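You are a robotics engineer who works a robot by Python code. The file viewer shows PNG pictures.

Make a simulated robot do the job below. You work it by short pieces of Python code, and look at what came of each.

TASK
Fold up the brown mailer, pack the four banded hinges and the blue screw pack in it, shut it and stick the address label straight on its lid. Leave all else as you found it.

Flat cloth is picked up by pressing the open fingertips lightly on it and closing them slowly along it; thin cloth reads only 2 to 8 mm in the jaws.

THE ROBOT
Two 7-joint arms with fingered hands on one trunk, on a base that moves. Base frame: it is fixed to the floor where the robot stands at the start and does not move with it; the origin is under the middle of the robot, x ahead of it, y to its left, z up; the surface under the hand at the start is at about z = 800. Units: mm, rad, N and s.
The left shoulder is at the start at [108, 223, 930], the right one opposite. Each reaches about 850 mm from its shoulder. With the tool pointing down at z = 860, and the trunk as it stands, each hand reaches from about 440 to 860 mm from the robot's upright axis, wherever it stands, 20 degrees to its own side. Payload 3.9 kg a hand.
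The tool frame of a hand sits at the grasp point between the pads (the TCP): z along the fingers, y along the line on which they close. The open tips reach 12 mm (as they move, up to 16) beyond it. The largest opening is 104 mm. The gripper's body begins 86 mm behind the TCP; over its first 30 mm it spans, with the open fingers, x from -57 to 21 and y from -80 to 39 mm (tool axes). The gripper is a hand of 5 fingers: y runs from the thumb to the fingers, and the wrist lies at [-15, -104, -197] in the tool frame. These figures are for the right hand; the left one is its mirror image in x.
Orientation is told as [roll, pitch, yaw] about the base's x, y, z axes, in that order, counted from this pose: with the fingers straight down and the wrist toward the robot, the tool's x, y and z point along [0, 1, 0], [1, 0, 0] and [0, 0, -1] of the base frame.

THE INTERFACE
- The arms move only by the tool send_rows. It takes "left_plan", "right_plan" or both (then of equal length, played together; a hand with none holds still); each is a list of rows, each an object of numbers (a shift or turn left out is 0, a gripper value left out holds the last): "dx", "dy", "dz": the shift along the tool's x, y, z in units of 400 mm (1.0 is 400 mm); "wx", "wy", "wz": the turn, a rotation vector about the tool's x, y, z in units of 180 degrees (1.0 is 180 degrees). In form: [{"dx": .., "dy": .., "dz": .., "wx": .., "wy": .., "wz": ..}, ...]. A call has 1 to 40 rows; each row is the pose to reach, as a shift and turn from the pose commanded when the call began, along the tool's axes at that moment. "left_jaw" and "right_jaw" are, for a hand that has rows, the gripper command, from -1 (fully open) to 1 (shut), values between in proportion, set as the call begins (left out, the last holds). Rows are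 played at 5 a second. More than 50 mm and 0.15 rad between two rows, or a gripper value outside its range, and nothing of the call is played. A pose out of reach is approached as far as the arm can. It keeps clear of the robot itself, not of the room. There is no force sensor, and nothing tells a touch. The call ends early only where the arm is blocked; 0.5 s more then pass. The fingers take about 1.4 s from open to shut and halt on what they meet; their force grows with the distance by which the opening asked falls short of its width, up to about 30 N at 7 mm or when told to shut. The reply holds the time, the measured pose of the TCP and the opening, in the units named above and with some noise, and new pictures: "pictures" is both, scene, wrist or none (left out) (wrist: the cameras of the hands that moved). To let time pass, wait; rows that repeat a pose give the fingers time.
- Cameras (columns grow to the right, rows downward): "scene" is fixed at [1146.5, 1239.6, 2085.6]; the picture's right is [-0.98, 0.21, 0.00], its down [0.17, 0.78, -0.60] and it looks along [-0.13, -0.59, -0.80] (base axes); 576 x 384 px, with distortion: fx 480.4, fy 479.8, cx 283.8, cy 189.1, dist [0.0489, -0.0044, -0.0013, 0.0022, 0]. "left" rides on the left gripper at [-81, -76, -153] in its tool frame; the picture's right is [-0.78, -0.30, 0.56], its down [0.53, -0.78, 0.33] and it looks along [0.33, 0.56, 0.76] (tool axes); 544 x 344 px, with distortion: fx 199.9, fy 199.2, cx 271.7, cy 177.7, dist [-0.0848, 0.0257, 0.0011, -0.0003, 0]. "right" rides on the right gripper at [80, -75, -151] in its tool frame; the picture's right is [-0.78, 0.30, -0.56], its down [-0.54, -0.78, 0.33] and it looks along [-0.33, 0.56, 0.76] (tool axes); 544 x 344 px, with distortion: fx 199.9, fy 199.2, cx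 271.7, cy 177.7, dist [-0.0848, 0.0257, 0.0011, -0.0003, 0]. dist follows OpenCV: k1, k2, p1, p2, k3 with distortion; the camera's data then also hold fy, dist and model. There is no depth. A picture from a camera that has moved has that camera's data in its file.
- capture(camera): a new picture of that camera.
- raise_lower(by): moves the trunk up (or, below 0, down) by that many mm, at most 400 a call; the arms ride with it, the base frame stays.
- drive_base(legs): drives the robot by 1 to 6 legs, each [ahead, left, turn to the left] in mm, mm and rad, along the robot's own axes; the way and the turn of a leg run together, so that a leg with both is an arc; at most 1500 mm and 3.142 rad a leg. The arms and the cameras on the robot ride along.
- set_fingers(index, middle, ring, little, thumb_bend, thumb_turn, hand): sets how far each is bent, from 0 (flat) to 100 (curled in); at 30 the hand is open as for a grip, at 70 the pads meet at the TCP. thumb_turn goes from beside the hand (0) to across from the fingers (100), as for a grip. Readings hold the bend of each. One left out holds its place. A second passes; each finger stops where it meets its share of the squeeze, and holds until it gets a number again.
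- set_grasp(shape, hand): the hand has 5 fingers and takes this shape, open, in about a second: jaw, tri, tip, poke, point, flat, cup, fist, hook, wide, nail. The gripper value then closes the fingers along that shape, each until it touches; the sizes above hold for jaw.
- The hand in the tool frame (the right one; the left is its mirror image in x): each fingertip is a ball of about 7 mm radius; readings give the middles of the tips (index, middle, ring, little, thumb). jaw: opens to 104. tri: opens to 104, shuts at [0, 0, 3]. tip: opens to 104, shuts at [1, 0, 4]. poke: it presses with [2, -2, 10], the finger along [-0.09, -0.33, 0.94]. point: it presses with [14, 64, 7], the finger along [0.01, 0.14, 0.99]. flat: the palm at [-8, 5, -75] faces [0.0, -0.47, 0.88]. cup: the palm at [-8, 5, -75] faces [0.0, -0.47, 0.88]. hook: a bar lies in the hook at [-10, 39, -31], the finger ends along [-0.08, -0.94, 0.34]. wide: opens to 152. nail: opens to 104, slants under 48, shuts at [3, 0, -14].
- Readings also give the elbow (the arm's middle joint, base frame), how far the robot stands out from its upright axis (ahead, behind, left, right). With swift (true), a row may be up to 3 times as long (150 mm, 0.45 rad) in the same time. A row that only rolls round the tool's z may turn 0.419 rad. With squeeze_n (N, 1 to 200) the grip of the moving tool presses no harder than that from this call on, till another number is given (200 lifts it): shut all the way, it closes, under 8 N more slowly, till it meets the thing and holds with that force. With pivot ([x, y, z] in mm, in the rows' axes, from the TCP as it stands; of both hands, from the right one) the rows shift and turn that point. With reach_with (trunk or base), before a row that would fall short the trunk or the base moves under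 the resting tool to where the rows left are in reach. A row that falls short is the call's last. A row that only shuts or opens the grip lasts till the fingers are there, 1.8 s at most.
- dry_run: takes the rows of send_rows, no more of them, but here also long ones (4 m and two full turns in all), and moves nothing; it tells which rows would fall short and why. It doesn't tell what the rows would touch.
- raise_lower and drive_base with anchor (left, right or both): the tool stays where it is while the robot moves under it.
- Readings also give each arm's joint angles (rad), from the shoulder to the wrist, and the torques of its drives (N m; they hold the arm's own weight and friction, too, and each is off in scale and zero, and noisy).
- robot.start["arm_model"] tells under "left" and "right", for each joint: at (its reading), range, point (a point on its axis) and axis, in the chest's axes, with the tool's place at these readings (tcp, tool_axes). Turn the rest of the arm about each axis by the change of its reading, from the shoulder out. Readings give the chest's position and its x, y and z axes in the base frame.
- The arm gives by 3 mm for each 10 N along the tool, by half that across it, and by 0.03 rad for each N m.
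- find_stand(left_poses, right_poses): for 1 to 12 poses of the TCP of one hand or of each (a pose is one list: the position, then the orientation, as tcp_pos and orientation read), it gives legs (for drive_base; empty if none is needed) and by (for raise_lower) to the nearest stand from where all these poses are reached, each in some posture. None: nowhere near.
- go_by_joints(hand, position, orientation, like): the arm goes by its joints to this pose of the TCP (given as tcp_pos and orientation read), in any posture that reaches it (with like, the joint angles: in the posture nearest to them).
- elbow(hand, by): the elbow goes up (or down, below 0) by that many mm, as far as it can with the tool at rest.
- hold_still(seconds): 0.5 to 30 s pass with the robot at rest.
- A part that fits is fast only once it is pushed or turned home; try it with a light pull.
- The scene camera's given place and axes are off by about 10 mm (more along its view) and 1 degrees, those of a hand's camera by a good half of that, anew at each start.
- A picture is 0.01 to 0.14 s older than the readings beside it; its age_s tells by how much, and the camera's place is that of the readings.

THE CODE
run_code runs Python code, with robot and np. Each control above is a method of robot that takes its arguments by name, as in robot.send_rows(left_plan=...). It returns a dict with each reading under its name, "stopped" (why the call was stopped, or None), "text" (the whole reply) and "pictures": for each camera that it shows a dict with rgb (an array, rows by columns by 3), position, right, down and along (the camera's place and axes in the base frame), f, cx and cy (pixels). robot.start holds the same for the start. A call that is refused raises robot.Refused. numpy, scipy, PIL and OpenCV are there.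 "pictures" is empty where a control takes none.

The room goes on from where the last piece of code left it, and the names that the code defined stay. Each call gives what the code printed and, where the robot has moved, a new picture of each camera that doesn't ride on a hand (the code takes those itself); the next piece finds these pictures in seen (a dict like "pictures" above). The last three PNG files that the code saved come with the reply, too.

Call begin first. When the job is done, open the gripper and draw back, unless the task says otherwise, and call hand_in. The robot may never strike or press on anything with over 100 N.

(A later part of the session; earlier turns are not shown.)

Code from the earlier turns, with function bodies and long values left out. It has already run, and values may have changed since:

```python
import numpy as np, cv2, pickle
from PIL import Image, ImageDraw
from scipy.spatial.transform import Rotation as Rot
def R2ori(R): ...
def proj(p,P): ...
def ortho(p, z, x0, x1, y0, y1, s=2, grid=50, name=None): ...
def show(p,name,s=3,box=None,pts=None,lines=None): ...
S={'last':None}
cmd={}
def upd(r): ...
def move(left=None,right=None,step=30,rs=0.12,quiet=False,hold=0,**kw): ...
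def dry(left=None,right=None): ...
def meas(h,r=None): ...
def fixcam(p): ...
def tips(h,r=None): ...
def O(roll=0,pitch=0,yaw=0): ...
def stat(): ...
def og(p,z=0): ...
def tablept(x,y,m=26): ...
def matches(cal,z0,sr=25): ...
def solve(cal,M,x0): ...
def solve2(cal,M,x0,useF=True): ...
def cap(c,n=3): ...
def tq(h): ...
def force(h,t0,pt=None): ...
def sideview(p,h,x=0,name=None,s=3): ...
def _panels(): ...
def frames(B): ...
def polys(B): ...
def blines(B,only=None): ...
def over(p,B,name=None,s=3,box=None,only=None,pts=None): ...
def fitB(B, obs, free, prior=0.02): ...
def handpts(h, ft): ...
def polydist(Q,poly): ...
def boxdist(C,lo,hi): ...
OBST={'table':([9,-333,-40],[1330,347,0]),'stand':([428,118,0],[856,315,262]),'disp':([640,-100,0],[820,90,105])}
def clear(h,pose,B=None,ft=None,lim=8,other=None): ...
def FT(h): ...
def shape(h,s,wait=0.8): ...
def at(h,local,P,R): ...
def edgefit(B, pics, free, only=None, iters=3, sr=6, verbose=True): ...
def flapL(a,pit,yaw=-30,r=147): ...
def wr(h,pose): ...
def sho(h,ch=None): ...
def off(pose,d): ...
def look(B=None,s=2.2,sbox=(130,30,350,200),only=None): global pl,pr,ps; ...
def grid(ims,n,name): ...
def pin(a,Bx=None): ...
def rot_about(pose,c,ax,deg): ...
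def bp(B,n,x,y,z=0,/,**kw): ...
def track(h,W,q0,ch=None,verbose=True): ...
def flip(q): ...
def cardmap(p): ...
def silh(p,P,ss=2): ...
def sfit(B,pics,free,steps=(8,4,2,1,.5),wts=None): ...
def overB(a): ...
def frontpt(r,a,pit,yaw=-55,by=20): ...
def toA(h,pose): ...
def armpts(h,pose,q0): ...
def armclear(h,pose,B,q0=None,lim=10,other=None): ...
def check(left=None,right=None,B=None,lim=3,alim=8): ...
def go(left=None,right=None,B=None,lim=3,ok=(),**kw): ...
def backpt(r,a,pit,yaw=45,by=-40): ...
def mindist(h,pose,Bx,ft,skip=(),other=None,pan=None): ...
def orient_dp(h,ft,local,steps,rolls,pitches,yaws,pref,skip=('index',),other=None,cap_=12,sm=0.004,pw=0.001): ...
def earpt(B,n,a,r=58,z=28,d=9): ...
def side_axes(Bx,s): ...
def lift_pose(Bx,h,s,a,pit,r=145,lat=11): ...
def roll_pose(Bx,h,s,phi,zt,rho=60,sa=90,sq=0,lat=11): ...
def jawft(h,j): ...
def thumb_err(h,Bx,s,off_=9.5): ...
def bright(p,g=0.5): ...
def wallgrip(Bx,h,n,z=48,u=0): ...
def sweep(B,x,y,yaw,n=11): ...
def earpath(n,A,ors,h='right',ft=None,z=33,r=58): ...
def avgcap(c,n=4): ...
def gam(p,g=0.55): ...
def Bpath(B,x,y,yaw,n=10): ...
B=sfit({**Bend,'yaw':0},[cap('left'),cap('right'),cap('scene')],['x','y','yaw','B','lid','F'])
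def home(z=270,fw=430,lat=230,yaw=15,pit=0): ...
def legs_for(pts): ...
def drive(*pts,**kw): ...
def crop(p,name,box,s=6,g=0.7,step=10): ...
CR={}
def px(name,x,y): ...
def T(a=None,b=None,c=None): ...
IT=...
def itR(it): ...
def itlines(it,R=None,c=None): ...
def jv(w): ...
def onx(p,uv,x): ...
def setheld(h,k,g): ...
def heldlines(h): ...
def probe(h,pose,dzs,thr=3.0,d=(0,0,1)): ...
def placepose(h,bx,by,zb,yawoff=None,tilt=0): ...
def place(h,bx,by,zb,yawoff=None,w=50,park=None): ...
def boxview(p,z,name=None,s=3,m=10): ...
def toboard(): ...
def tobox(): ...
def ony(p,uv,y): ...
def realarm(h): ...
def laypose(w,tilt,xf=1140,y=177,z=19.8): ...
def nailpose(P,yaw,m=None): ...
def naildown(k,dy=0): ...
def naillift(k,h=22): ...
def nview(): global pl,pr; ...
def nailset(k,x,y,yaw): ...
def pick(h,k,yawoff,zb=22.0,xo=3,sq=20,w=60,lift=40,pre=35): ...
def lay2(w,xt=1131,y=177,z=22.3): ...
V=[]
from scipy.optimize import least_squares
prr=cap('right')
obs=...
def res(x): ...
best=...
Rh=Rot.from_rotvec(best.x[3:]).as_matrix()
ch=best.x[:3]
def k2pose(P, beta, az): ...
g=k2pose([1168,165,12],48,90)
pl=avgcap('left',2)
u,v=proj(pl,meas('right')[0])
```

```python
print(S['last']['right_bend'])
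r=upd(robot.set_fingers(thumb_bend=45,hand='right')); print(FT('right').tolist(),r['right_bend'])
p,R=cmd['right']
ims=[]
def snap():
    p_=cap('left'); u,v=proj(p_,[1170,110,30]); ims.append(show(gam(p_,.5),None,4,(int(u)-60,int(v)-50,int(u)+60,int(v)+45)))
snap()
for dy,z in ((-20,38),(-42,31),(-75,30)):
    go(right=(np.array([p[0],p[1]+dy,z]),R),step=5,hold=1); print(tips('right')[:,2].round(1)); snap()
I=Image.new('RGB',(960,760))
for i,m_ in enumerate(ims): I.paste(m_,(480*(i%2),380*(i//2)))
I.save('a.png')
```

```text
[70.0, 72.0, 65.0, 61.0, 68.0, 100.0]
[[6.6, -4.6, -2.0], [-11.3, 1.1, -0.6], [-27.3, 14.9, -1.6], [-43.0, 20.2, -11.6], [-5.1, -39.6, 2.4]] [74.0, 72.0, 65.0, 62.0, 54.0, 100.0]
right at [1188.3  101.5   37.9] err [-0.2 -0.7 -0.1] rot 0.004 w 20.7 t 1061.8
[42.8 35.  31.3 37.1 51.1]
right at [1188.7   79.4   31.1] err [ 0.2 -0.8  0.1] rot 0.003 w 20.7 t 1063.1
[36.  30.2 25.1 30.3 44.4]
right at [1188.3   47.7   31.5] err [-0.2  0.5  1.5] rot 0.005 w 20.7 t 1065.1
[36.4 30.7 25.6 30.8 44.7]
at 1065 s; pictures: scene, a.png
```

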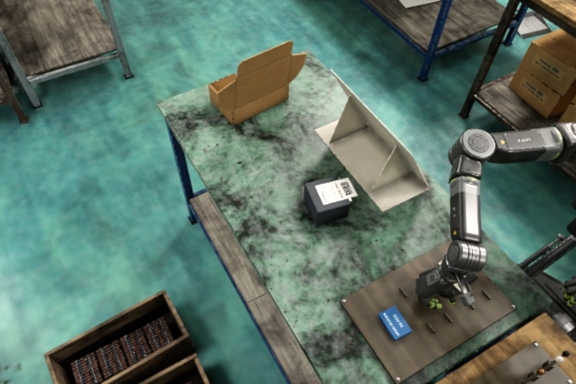

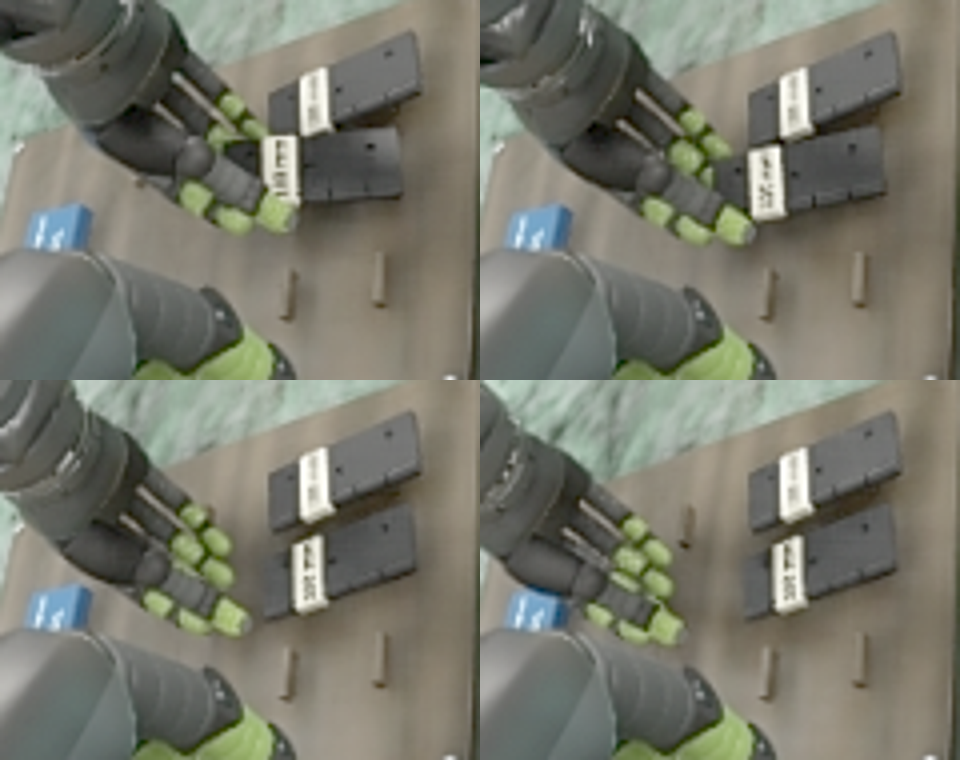

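```python
go(right=off(cmd['right'],[0,0,60]),step=15)
go(right=[(np.array([1150,150,130.]),O(0,5,-70)),(np.array([1120,165,100.]),O(0,5,-5))],B=B); realarm('right')
shape('right','nail'); move(right=(None,None),right_jaw=jv(49),hold=4,quiet=True)
pl=avgcap('left',2);pr=avgcap('right',2)
ortho(gam(pl,.6),20,1060,1260,80,250,s=4,grid=10,name='a.png'); ortho(gam(pr,.6),20,1060,1260,80,250,s=4,grid=10,name='b.png')
```

```text
right at [1188.9   47.8   90.2] err [0.4 0.6 0.2] rot 0.005 w 20.7 t 1066.4
right at [1120.2  166.1  100.1] err [0.2 1.1 0.1] rot 0.004 w 20.7 t 1070.6
right elbow [814. 372. 308.] nearest stand 55
at 1074 s; pictures: scene, a.png, b.png
```

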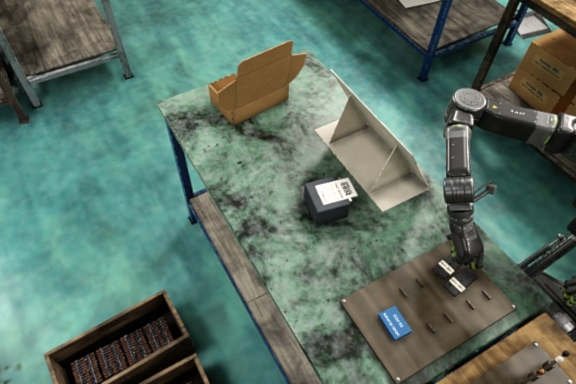

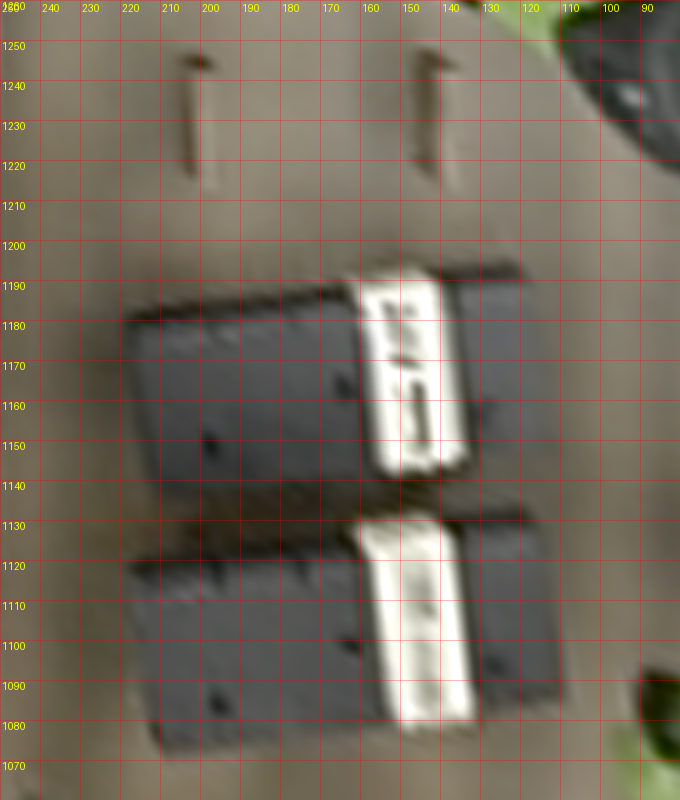

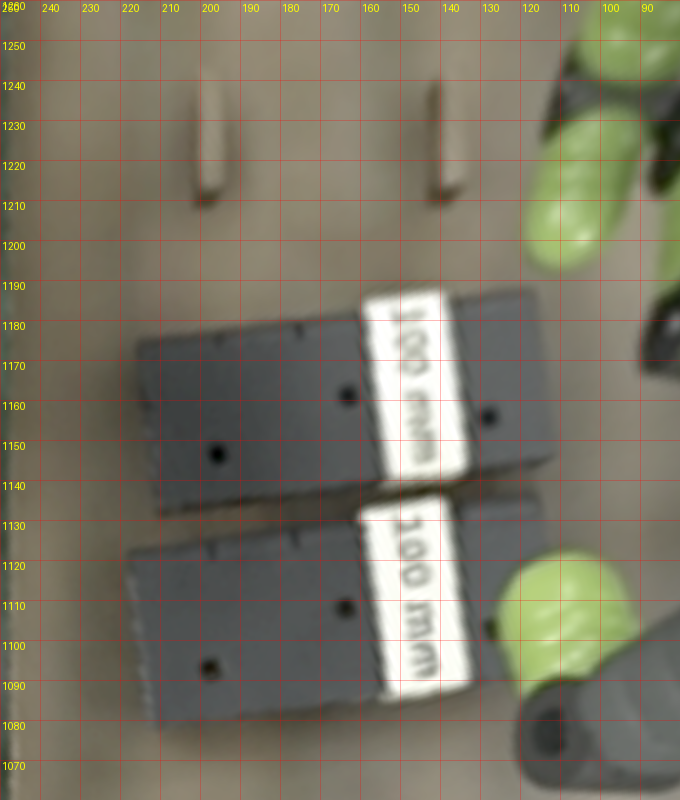

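```python
go(right=[(np.array([1050,230,170.]),O(0,0,-40)),(np.array([975,270,140.]),O(0,-5,-65))],B=B); realarm('right')
shape('left','tri')
for w in (60,52,44,38):
    move(left=(None,None),left_jaw=jv(w),hold=3,quiet=True); print(w,S['last']['left_width'],FT('left').tolist())
move(left=(None,None),left_jaw=jv(54),hold=3,quiet=True)
gK1=at('left',[0,0,3.7],[1104,168,28],O(0,0,187))
go(left=[off(gK1,[90,30,110]),off(gK1,[0,0,35])],B=B); realarm('left')
pl=avgcap('left',3);pr=avgcap('right',3)
ortho(gam(pl,.6),28.5,1060,1200,100,240,s=5,grid=10,name='a.png'); ortho(gam(pr,.6),28.5,1060,1200,100,240,s=5,grid=10,name='b.png')
```

```text
right at [973.3 270.4 139.9] err [-1.7  0.4 -0.1] rot 0.005 w 49.1 t 1077.6
right elbow [739. 625. 277.] nearest stand2 142
60 59.2 [[-8.4, 37.3, 4.1], [8.9, 36.6, 4.0], [25.6, -7.0, -54.9], [36.0, -7.7, -61.9], [-0.8, -38.0, 3.1]]
52 51.1 [[-7.6, 33.1, 3.7], [9.5, 32.9, 3.5], [25.6, -7.0, -54.9], [37.0, -8.4, -61.5], [0.5, -33.2, 3.1]]
44 44.5 [[-7.6, 28.4, 3.8], [9.2, 29.7, 4.2], [25.6, -7.0, -54.9], [36.4, -8.8, -62.1], [0.3, -30.4, 3.0]]
38 36.9 [[-8.3, 25.7, 4.6], [8.3, 27.3, 4.3], [25.6, -7.0, -54.9], [36.4, -8.8, -62.1], [-0.7, -26.3, 2.9]]
left at [1103.5  168.    68.1] err [-0.5  0.   1.4] rot 0.004 w 52.0 t 1090.6
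left elbow [1490.  257.  325.] nearest pin0 98
at 1091 s; pictures: scene, a.png, b.png
```

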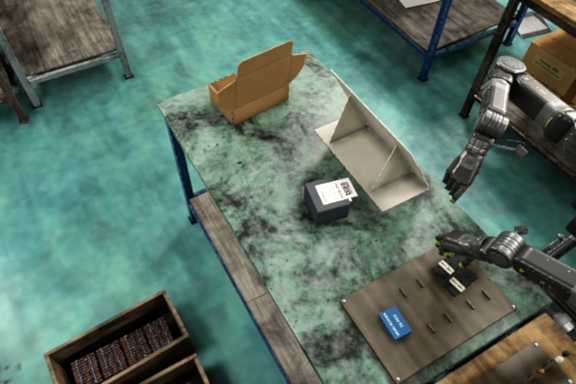

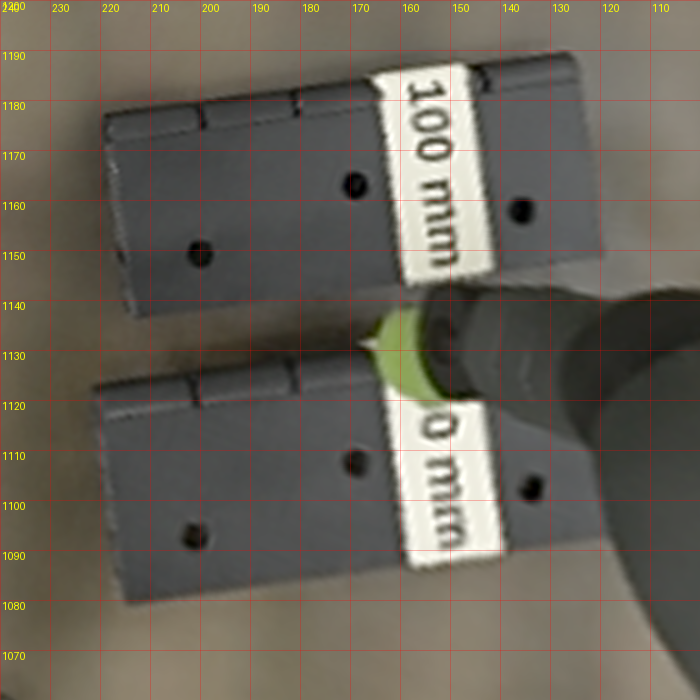

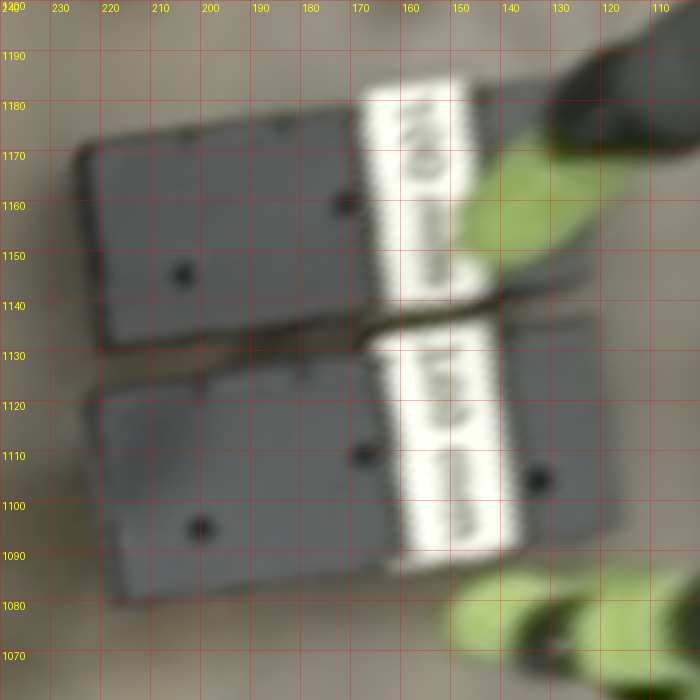

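```python
IT['K1'].update(c=[1108,168,25],yaw=8)
Rk=O(0,0,188); ax=Rot.from_euler('z',8,degrees=True).as_matrix()[:,0]
g=at('left',[0,0,3.5],[1108,168,29],Rk)
go(left=[off(g,[0,0,10]),g],step=5,hold=1)
def merr(h,n=3):
    es=[meas(h)[0]-cmd[h][0]]
    for _ in range(n-1): move(**{h:(None,None)},quiet=True); es.append(meas(h)[0]-cmd[h][0])
    return np.mean(es,0)
e=merr('left'); print(e.round(1),tips('left').round(1).tolist())
g=off(g,-e)
go(left=off(g,-ax*11),left_jaw=jv(50),step=2,hold=1); print(tips('left').round(1).tolist())
go(left=off(g,-ax*11+[0,0,-6.5]),step=2,hold=1); print(tips('left').round(1).tolist())
go(left=(None,None),left_jaw=1,squeeze_n=6,hold=5); print(tips('left').round(1).tolist())
IT['K1']['c']=list(np.array([1108,168,25.])-ax*11); setheld('left','K1',meas('left'))
go(left=off(cmd['left'],[0,0,20]),step=4,hold=1); print(tips('left').round(1).tolist())
pl=avgcap('left',2);pr=avgcap('right',2)
show(gam(pl,.55),'a.png',5,(170,130,370,290),lines=heldlines('left'))
u,v=proj(pr,meas('left')[0]); show(gam(pr,.55),'b.png',7,(int(u)-60,int(v)-55,int(u)+60,int(v)+55),lines=heldlines('left'))
```

```text
left at [1106.8  168.2   34.4] err [-1.2  0.2  1.9] rot 0.008 w 52.0 t 1093.0
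[-1.1  0.   1.9] [[1071.8, 171.9, 29.9], [1073.8, 154.4, 30.7], [1117.0, 143.6, 89.4], [1120.2, 133.2, 96.7], [1141.6, 172.5, 31.6]]
left at [1097.1  166.2   31.9] err [-1.1 -0.2  1.3] rot 0.008 w 50.7 t 1095.4
[[1064.9, 170.7, 27.0], [1066.3, 152.5, 27.7], [1107.2, 141.9, 86.9], [1110.4, 131.5, 94.2], [1129.4, 170.7, 30.4]]
left at [1095.6  164.6   25. ] err [-2.7 -1.8  0.9] rot 0.008 w 49.7 t 1096.5
[[1063.3, 169.1, 20.1], [1064.8, 150.8, 20.8], [1105.7, 140.3, 80.0], [1108.9, 129.9, 87.3], [1128.3, 169.0, 22.4]]
left at [1095.6  164.6   24.9] err [-2.7 -1.8  0.8] rot 0.009 w 38.7 t 1098.5
[[1070.9, 168.7, 20.5], [1073.2, 153.2, 20.6], [1105.5, 141.5, 88.3], [1108.3, 130.1, 94.2], [1126.1, 168.8, 22.3]]
left at [1097.2  166.8   43.4] err [-1.   0.4 -0.7] rot 0.008 w 38.8 t 1099.8
[[1072.5, 170.9, 39.1], [1074.8, 155.4, 39.1], [1103.9, 142.3, 108.3], [1106.0, 131.4, 113.3], [1127.8, 171.1, 40.8]]
at 1100 s; pictures: scene, a.png, b.png
```

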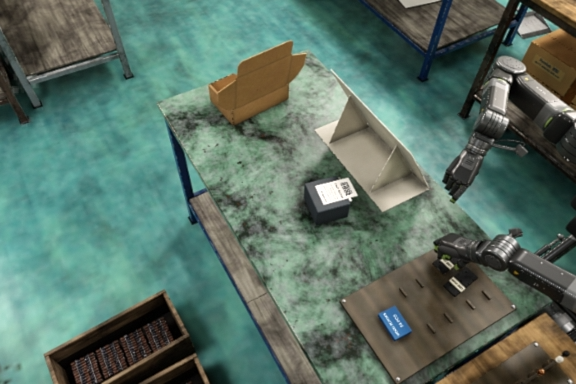

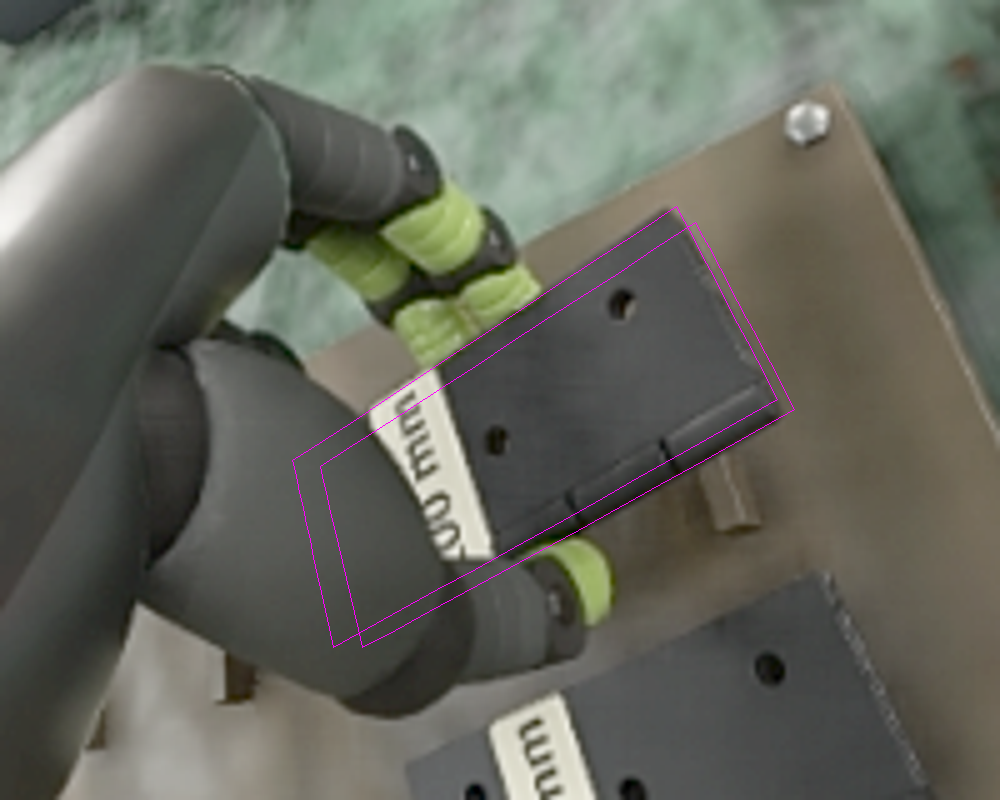

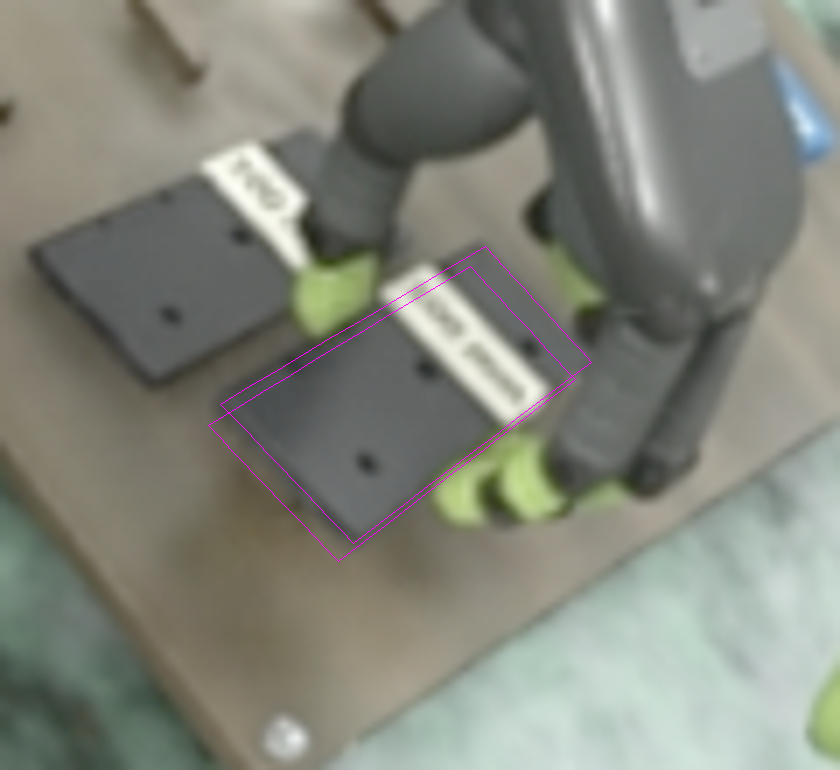

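```python
def shaketest(h,box):
    ims=[]; p0=cmd[h]
    def sn(): p_=cap(h); ims.append(show(gam(p_,.55),None,3.5,box)); print(S['last'][h+'_width'],end=' ')
    sn()
    for rep in range(2):
        W=[]
        for d in ([18,0,0],[0,18,0],[0,0,12]):
            for s in (1,-1,1,-1): W+= [off(p0,np.array(d)*s+[0,0,12]*np.array(d[2]>0))]*2
        move(**{h:W+[p0]},step=45,quiet=True); sn()
    upd(robot.hold_still(seconds=15)); sn()
    w,hh=ims[0].size; I=Image.new('RGB',(w*2,hh*2))
    for i,m_ in enumerate(ims): I.paste(m_,(w*(i%2),hh*(i//2)))
    I.save('a.png')
go(left=off(cmd['left'],[-10,0,5]),step=4)
shaketest('left',(210,150,340,260))
```

```text
left at [1086.2  164.4   50.5] err [-2.  -2.   1.4] rot 0.008 w 38.8 t 1100.7
38.8 37.5 37.8 37.4
at 1126 s; pictures: scene, a.png
```

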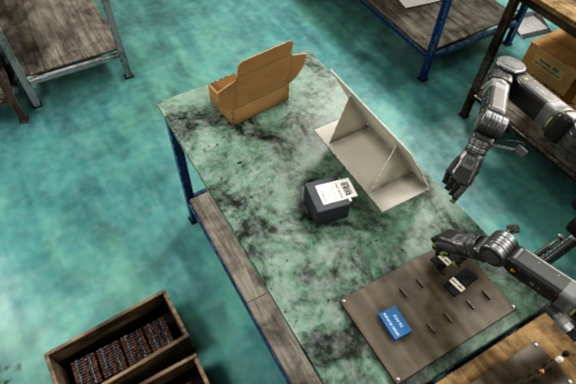

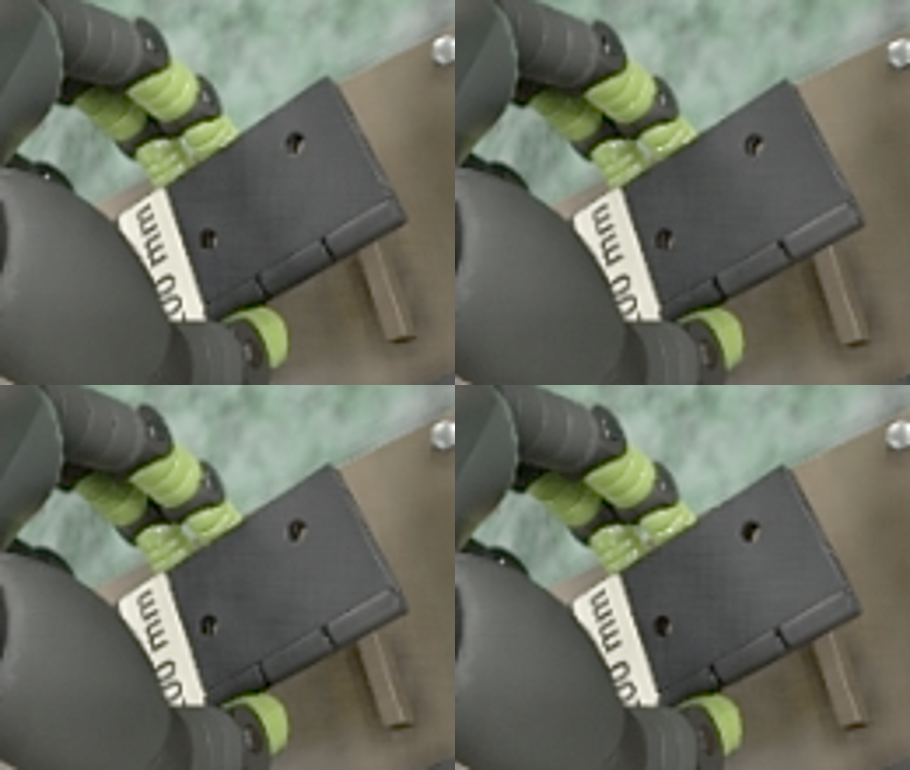

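```python
go(left=[off(cmd['left'],[30,10,60]),(np.array([1310,285,170.]),O(0,0,-145))],B=B,step=20,rs=0.08); realarm('left')
IT['K2'].update(c=[1161,163.5,16],yaw=7.7,pit=0)
go(right=[(np.array([1100,180,130.]),O(0,0,-20))],B=B)
g=naildown('K2')
pl=avgcap('left',2);pr=avgcap('right',2)
u,v=proj(pl,meas('right')[0]); show(gam(pl,.6),'a.png',7,(int(u)-60,int(v)-60,int(u)+60,int(v)+50),pts=tips('right')); show(gam(pr,.6),'b.png',5,(170,110,370,280),lines=itlines(IT['K2']),pts=tips('right'))
print(S['last']['left_width'])
```

```text
left at [1306.6  284.4  170.1] err [-3.4 -0.6  0.1] rot 0.003 w 38.8 t 1130.3
left elbow [1705.  331.  365.] nearest pin0 202
right at [1100.5  180.4  131. ] err [0.5 0.4 1. ] rot 0.003 w 49.1 t 1132.9
right at [1161.8  161.6   51.8] err [ 0.5 -0.5  1. ] rot 0.004 w 49.1 t 1135.6
right at [1161.4  160.4   19.3] err [ 0.2 -1.8 -0.5] rot 0.003 w 49.1 t 1136.8
right elbow [845. 339. 271.] nearest stand2 31
4 [1161.6  163.6   10.1] [-0.5  0.6 -0. ] [[1192.9, 169.4, 22.6], [1159.3, 155.2, 57.4], [1130.1, 160.3, 24.0]]
2.5 [1161.6  164.5    7.7] [-0.4 -0.3 -0.1] [[1192.8, 170.4, 20.3], [1159.1, 156.2, 55.0], [1130.0, 161.3, 21.5]]
1 [1160.4  163.5    8. ] [-0.1  0.1 -0.5] [[1191.6, 169.4, 20.6], [1157.9, 155.2, 55.3], [1128.8, 160.3, 21.8]]
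-0.5 [1161.8  163.4    6.1] [-0.4  0.7  2.7] [[1192.0, 169.4, 19.1], [1159.3, 155.1, 53.4], [1130.2, 160.2, 19.9]]
-2 [1162.2  163.     5.9] [0.1 0.1 4. ] [[1192.4, 168.9, 18.9], [1159.7, 154.7, 53.2], [1130.6, 159.7, 19.7]]
38.4
at 1141 s; pictures: scene, a.png, b.png
```

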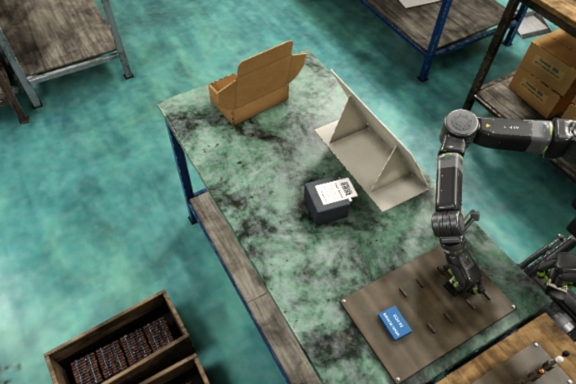

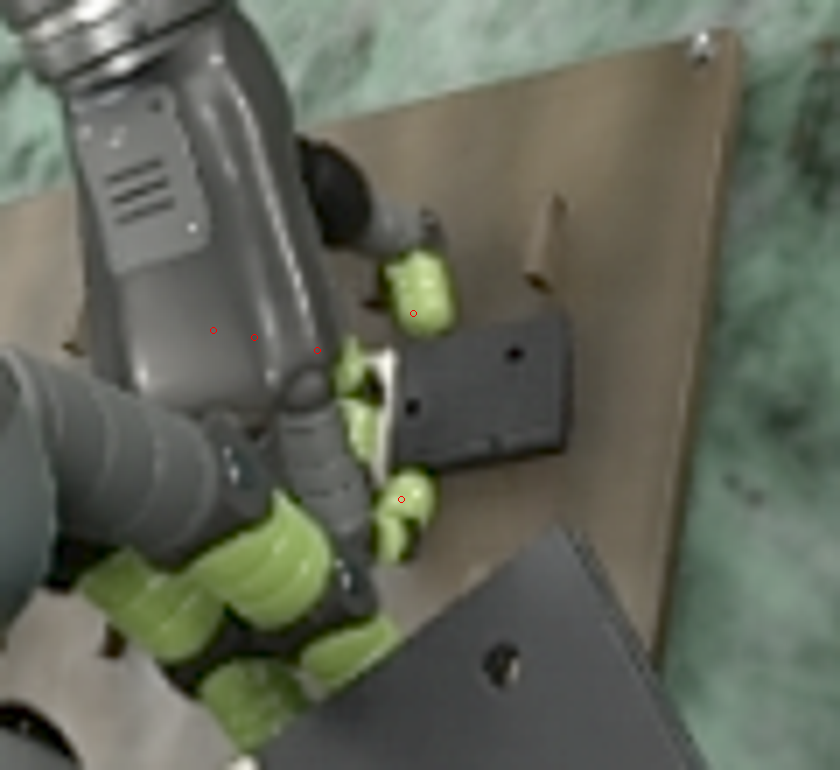

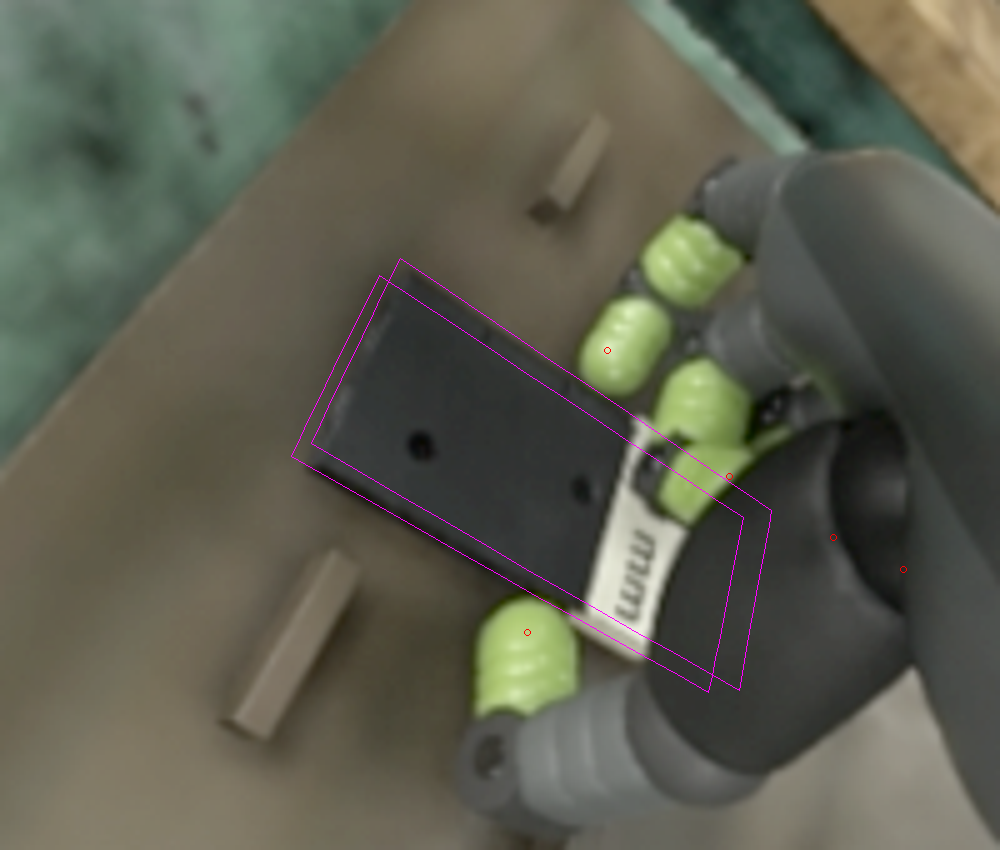

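```python
naillift('K2',26)
g=nailpose([1229,169,31.5],2)
go(right=[off(g,[0,0,14])],step=6,rs=0.025); w=S['last']['right_width']
if w>35:
    probe('right',g,[6,4,2,0.5,-1,-2.5],thr=2.5)
    go(right=(None,None),right_jaw=jv(52),hold=4)
go(right=off(cmd['right'],[0,0,20]),step=6); go(right=off(cmd['right'],[-15,0,30]),step=15)
shape('right','tri'); move(right=(None,None),right_jaw=jv(54),hold=3,quiet=True)
pr=avgcap('right',3)
ortho(gam(pr,.6),28.5,1160,1300,100,240,s=5,grid=10,name='b.png'); print(FT('right').tolist(),S['last']['left_width'])
```

```text
right at [1162.5  163.2    4.4] err [ 1.3 -0.2  0.6] rot 0.004 w 40.8 t 1142.7
[[1189.0, 168.4, 18.4], [1135.4, 161.1, 19.1]]
right at [1160.9  163.3   31.2] err [-0.2 -0.1  1.4] rot 0.003 w 39.8 t 1144.3
[[1187.5, 168.6, 45.2], [1132.4, 160.6, 46.5]]
right at [1229.3  167.3   32. ] err [-0.6 -0.3  1.1] rot 0.005 w 36.9 t 1147.7
4 [1230.3  167.    21.7] [-1.   0.1  1.3] [[1255.7, 169.0, 35.1], [1228.9, 159.3, 81.1], [1202.1, 168.5, 35.2]]
2 [1228.9  168.2   19.8] [-0.9  0.6  3.9] [[1254.9, 171.0, 32.6], [1227.6, 160.6, 79.2], [1201.1, 168.7, 34.7]]
right at [1229.1  168.4   20.1] err [-0.8  0.8  1.3] rot 0.005 w 51.7 t 1153.0
right at [1230.   166.8   38.6] err [ 0.1 -0.8 -0.2] rot 0.004 w 51.7 t 1154.2
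right at [1214.2  166.2   68.8] err [-0.7 -1.4 -0.1] rot 0.006 w 51.7 t 1155.2
[[9.1, 33.8, 3.4], [-9.0, 34.4, 4.1], [-24.9, -6.5, -54.8], [-36.3, -7.3, -62.7], [-0.4, -35.3, 2.8]] 0.0
at 1159 s; pictures: scene, b.png
```

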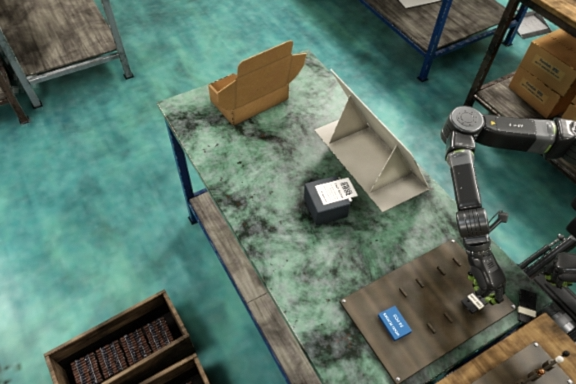

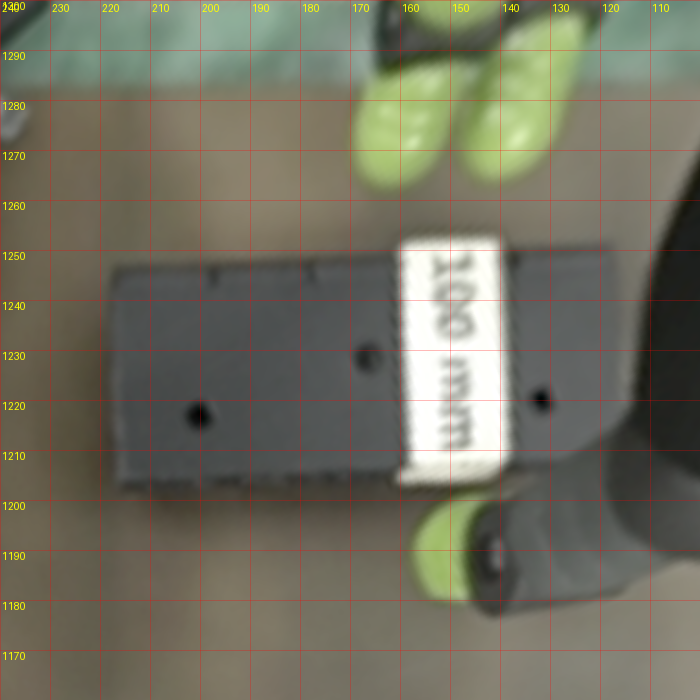

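```python
pl=avgcap('left',2);pr=avgcap('right',2);ps=avgcap('scene',2)
show(gam(pl,.7),'a.png',2.2); show(gam(pr,.7),'b.png',2.2); show(gam(ps,.7),'c.png',9,(470,250,576,350)); print(FT('left').tolist())
```

```text
[[-7.9, 2.6, 4.1], [9.4, 2.4, 2.5], [25.1, -4.0, -64.9], [37.0, -5.2, -70.4], [-0.3, -5.2, 3.2]]
at 1159 s; pictures: a.png, b.png, c.png
```

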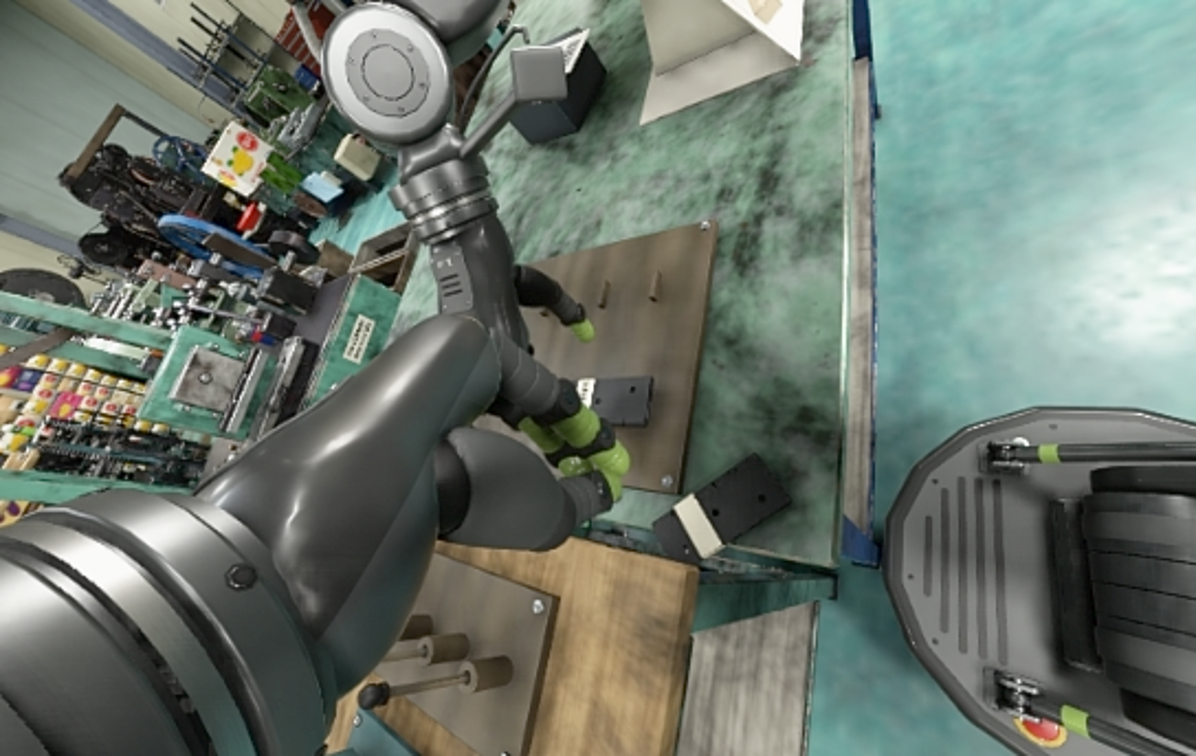

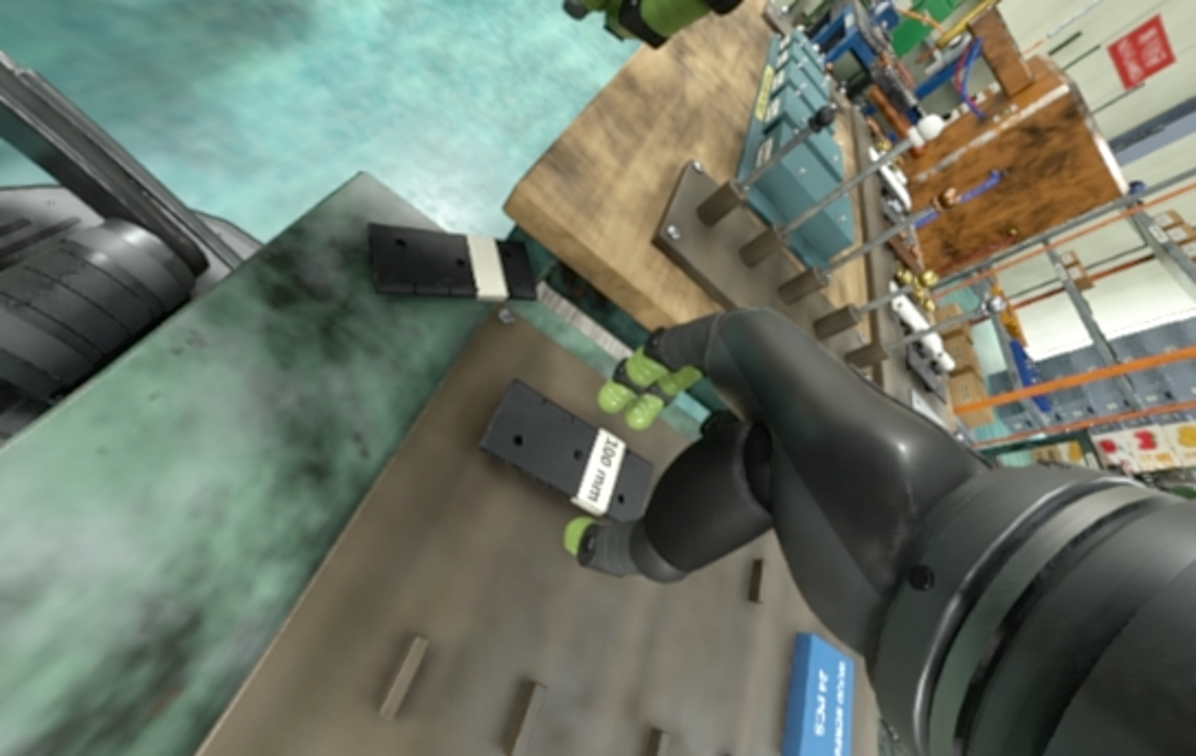

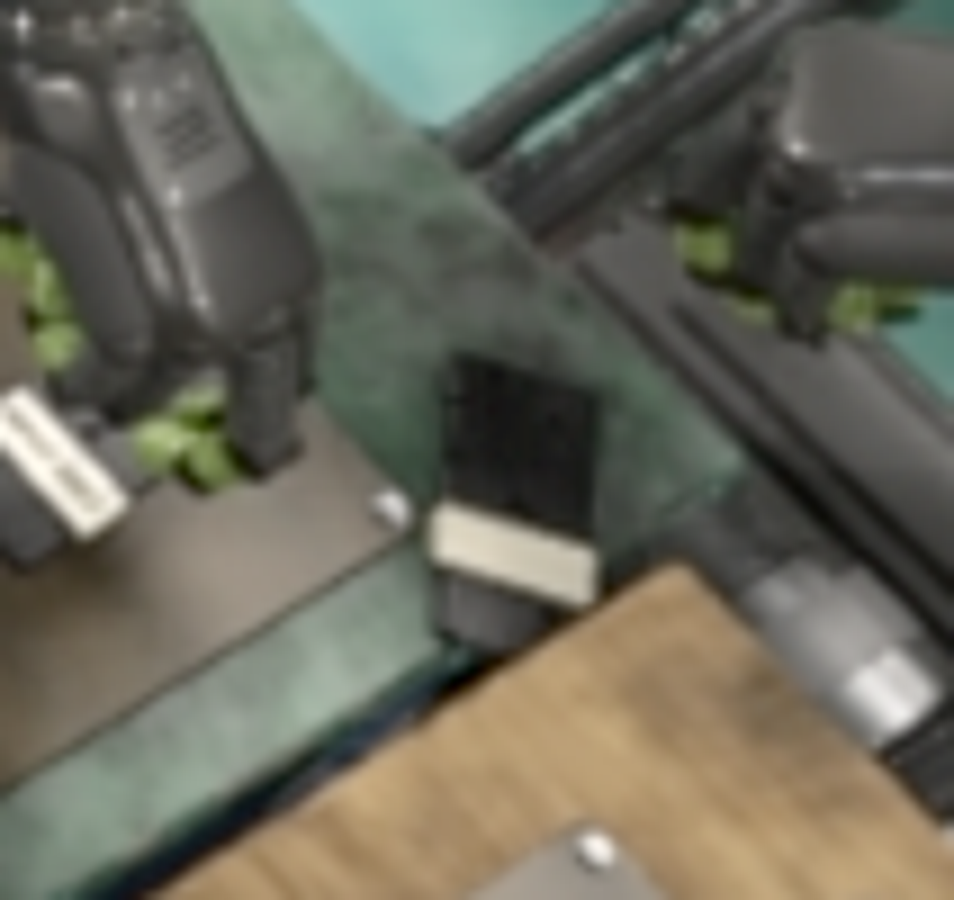

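```python
CR['a.png']=((0,0,544,344),2.2); CR['b.png']=((0,0,544,344),2.2); CR['c.png']=((470,250,576,350),9)
for k,v in {'c1':((755,452),(376,291),(452,355)),'c2':((792,499),(368,224),(600,392)),'c3':((653,525),(537,299),(437,640)),'c4':((685,573),(524,242),None),'h1':((761,497),(401,243),None),'h2':((722,510),(461,262),None),
  'tablecorner':((835,566),(362,172),(745,470)),'benchcorner':((699,568),(516,186),(680,563)),'boardcorner':((679,493),(490,306),(415,525))}.items(): print(k,T(*v)[1])
ortho(gam(pl,.6),8,1220,1400,200,380,s=5,grid=10,name='a.png'); ortho(gam(pr,.6),8,1220,1400,200,380,s=5,grid=10,name='b.png')
```

```text
c1 [1258.7  302.6    1. ] [2.1 0.7 2.3] ab [1257.1  302.9    3.5]
c2 [1290.5  331.4    3.2] [2.5 0.6 2.1] ab [1288.8  331.3    5.1]
c3 [1325.2  226.9    0.1] [2.3 0.7 1.8] ab [1323.3  227.5    2.2]
c4 [1354.2  258.8    4.4] [3.7 3.7]
h1 [1290.3  311.     7.1] [0.9 0.9]
h2 [1304.4  281.3    6.5] [3.5 3.5]
tablecorner [1329.4  360.2   -9.2] [2.6 0.8 2.2] ab [1327.2  360.    -6.1]
benchcorner [1347.4  282.3   41.6] [5.5 4.8 1.2] ab [1346.1  283.    43.6]
boardcorner [1295.9  247.8    2.4] [1.5 1.2 1.3] ab [1294.6  248.4    4.4]
at 1159 s; pictures: a.png, b.png
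```

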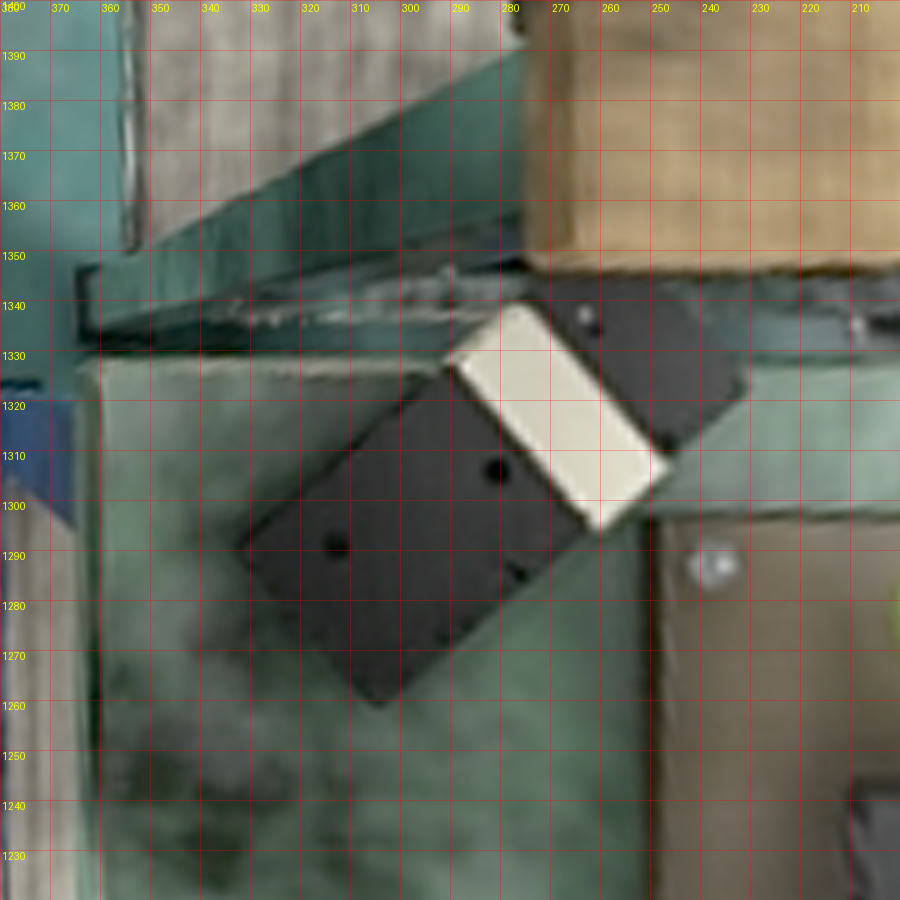

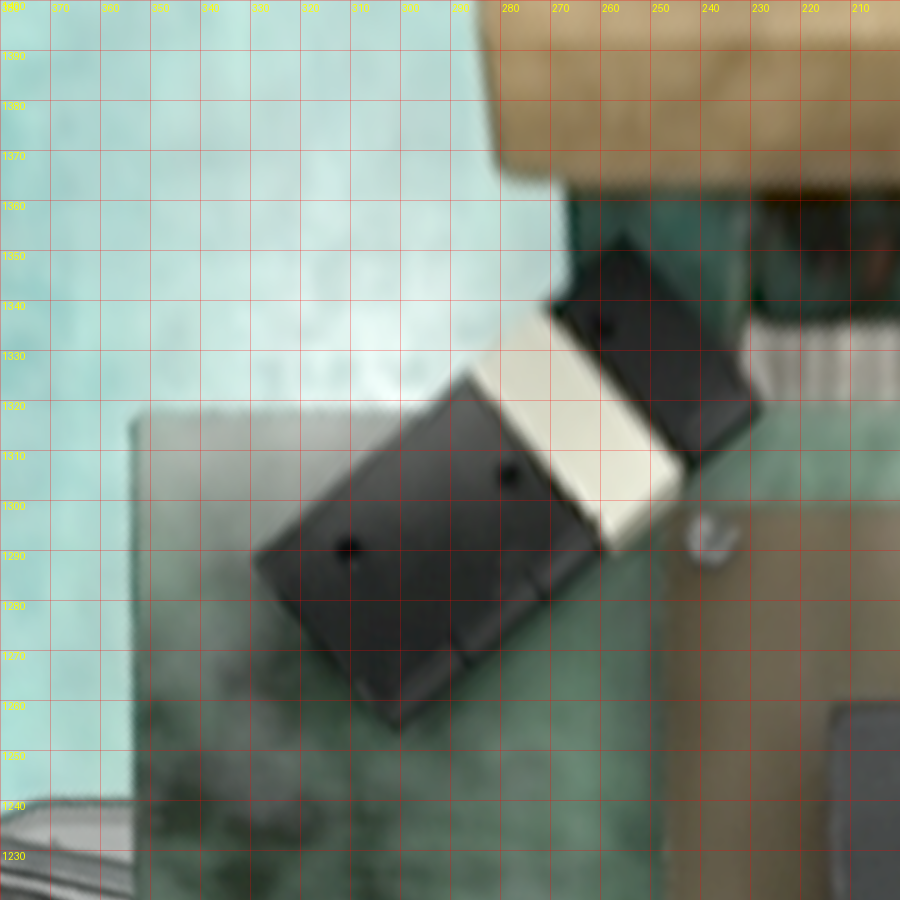

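```python
IT['K1'].update(c=[1305.5,280,3.5],yaw=41,pit=0); IT['K2'].update(c=[1228.3,167.5,25],yaw=2,pit=0)
OBST['bench']=([1344,-330,0],[2200,285,50])
P0=np.array([1305.5,280,7.5])+itR(IT['K1'])@[0,29,0]; P1=np.array([1200,298,7.5])
for h,sg in (('left',-1),('right',1)):
    W=[at(h,[sg*1.2,0,-13.5],P0+(P1-P0)*t,O(0,0,-139+49*t)) for t in (0,.25,.5,.75,1)]
    t=dry(**{h:[off(W[0],[0,0,100])]+W}); print(h,[int(np.linalg.norm(wr(h,w)-sho(h))) for w in W],t[:300])
```

```text
left [279, 286, 302, 327, 359] every row is in reach
left fingertips at the last pose, as now bent (base frame): [[360.0, 733.0, 790.0], [355.0, 749.0, 791.0], [344.0, 762.0, 859.0], [339.0, 773.0, 865.0], [350.0, 738.0, 791.0]]
right [363, 325, 290, 259, 235] right hand would fall short: row 2 (row 2: the arm would meet the other arm; short by 40.0 mm and 0.0 rad; another posture of the arm reaches the last pose; with reach_with the robot looks for a place from which the rows are in reach)
right fingertips at the last pose, as now bent (base frame): [[38
at 1159 s; pictures: scene
```

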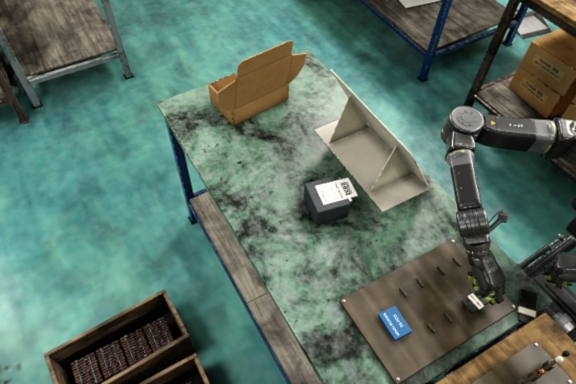

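```python
go(right=[off(cmd['right'],[-20,0,60]),(np.array([1060,190,150.]),O(0,0,-35))],B=B); realarm('right')
drive((1270,690)); 
shape('left','nail'); move(left=(None,None),left_jaw=jv(50),hold=4,quiet=True); print(FT('left').tolist())
mL=FT('left')[[0,4]].mean(0)
gN=at('left',mL,P0,O(0,0,-139))
go(left=[off(gN,[0,0,100]),off(gN,[0,0,30])],B=B,step=20); realarm('left')
pl=avgcap('left',2);pr=avgcap('right',2)
show(gam(pl,.55),'a.png',5,(170,130,370,290),lines=itlines(IT['K1']),pts=[[*q[:2],0] for q in tips('left')[[0,4]]])
u,v=proj(pr,meas('left')[0]); show(gam(pr,.55),'b.png',7,(int(u)-60,max(0,int(v)-55),int(u)+60,max(0,int(v)-55)+110),lines=itlines(IT['K1']))
```

```text
right at [1058.7  189.9  151.7] err [-1.3 -0.1  1.7] rot 0.005 w 53.9 t 1161.3
right elbow [759. 462. 321.] nearest stand 82
drive None [1268.323  687.107   -1.571] t 1163.0 []
[[-1.3, 32.2, -11.8], [9.1, -4.1, -47.2], [24.9, -8.0, -54.4], [35.5, -8.4, -61.9], [-0.4, -33.1, -12.8]]
left at [1286.9  301.    25. ] err [ 0.2  0.  -0.2] rot 0.003 w 50.6 t 1169.8
left elbow [1674.  376.  272.] nearest bench 140
at 1170 s; pictures: scene, a.png, b.png
```

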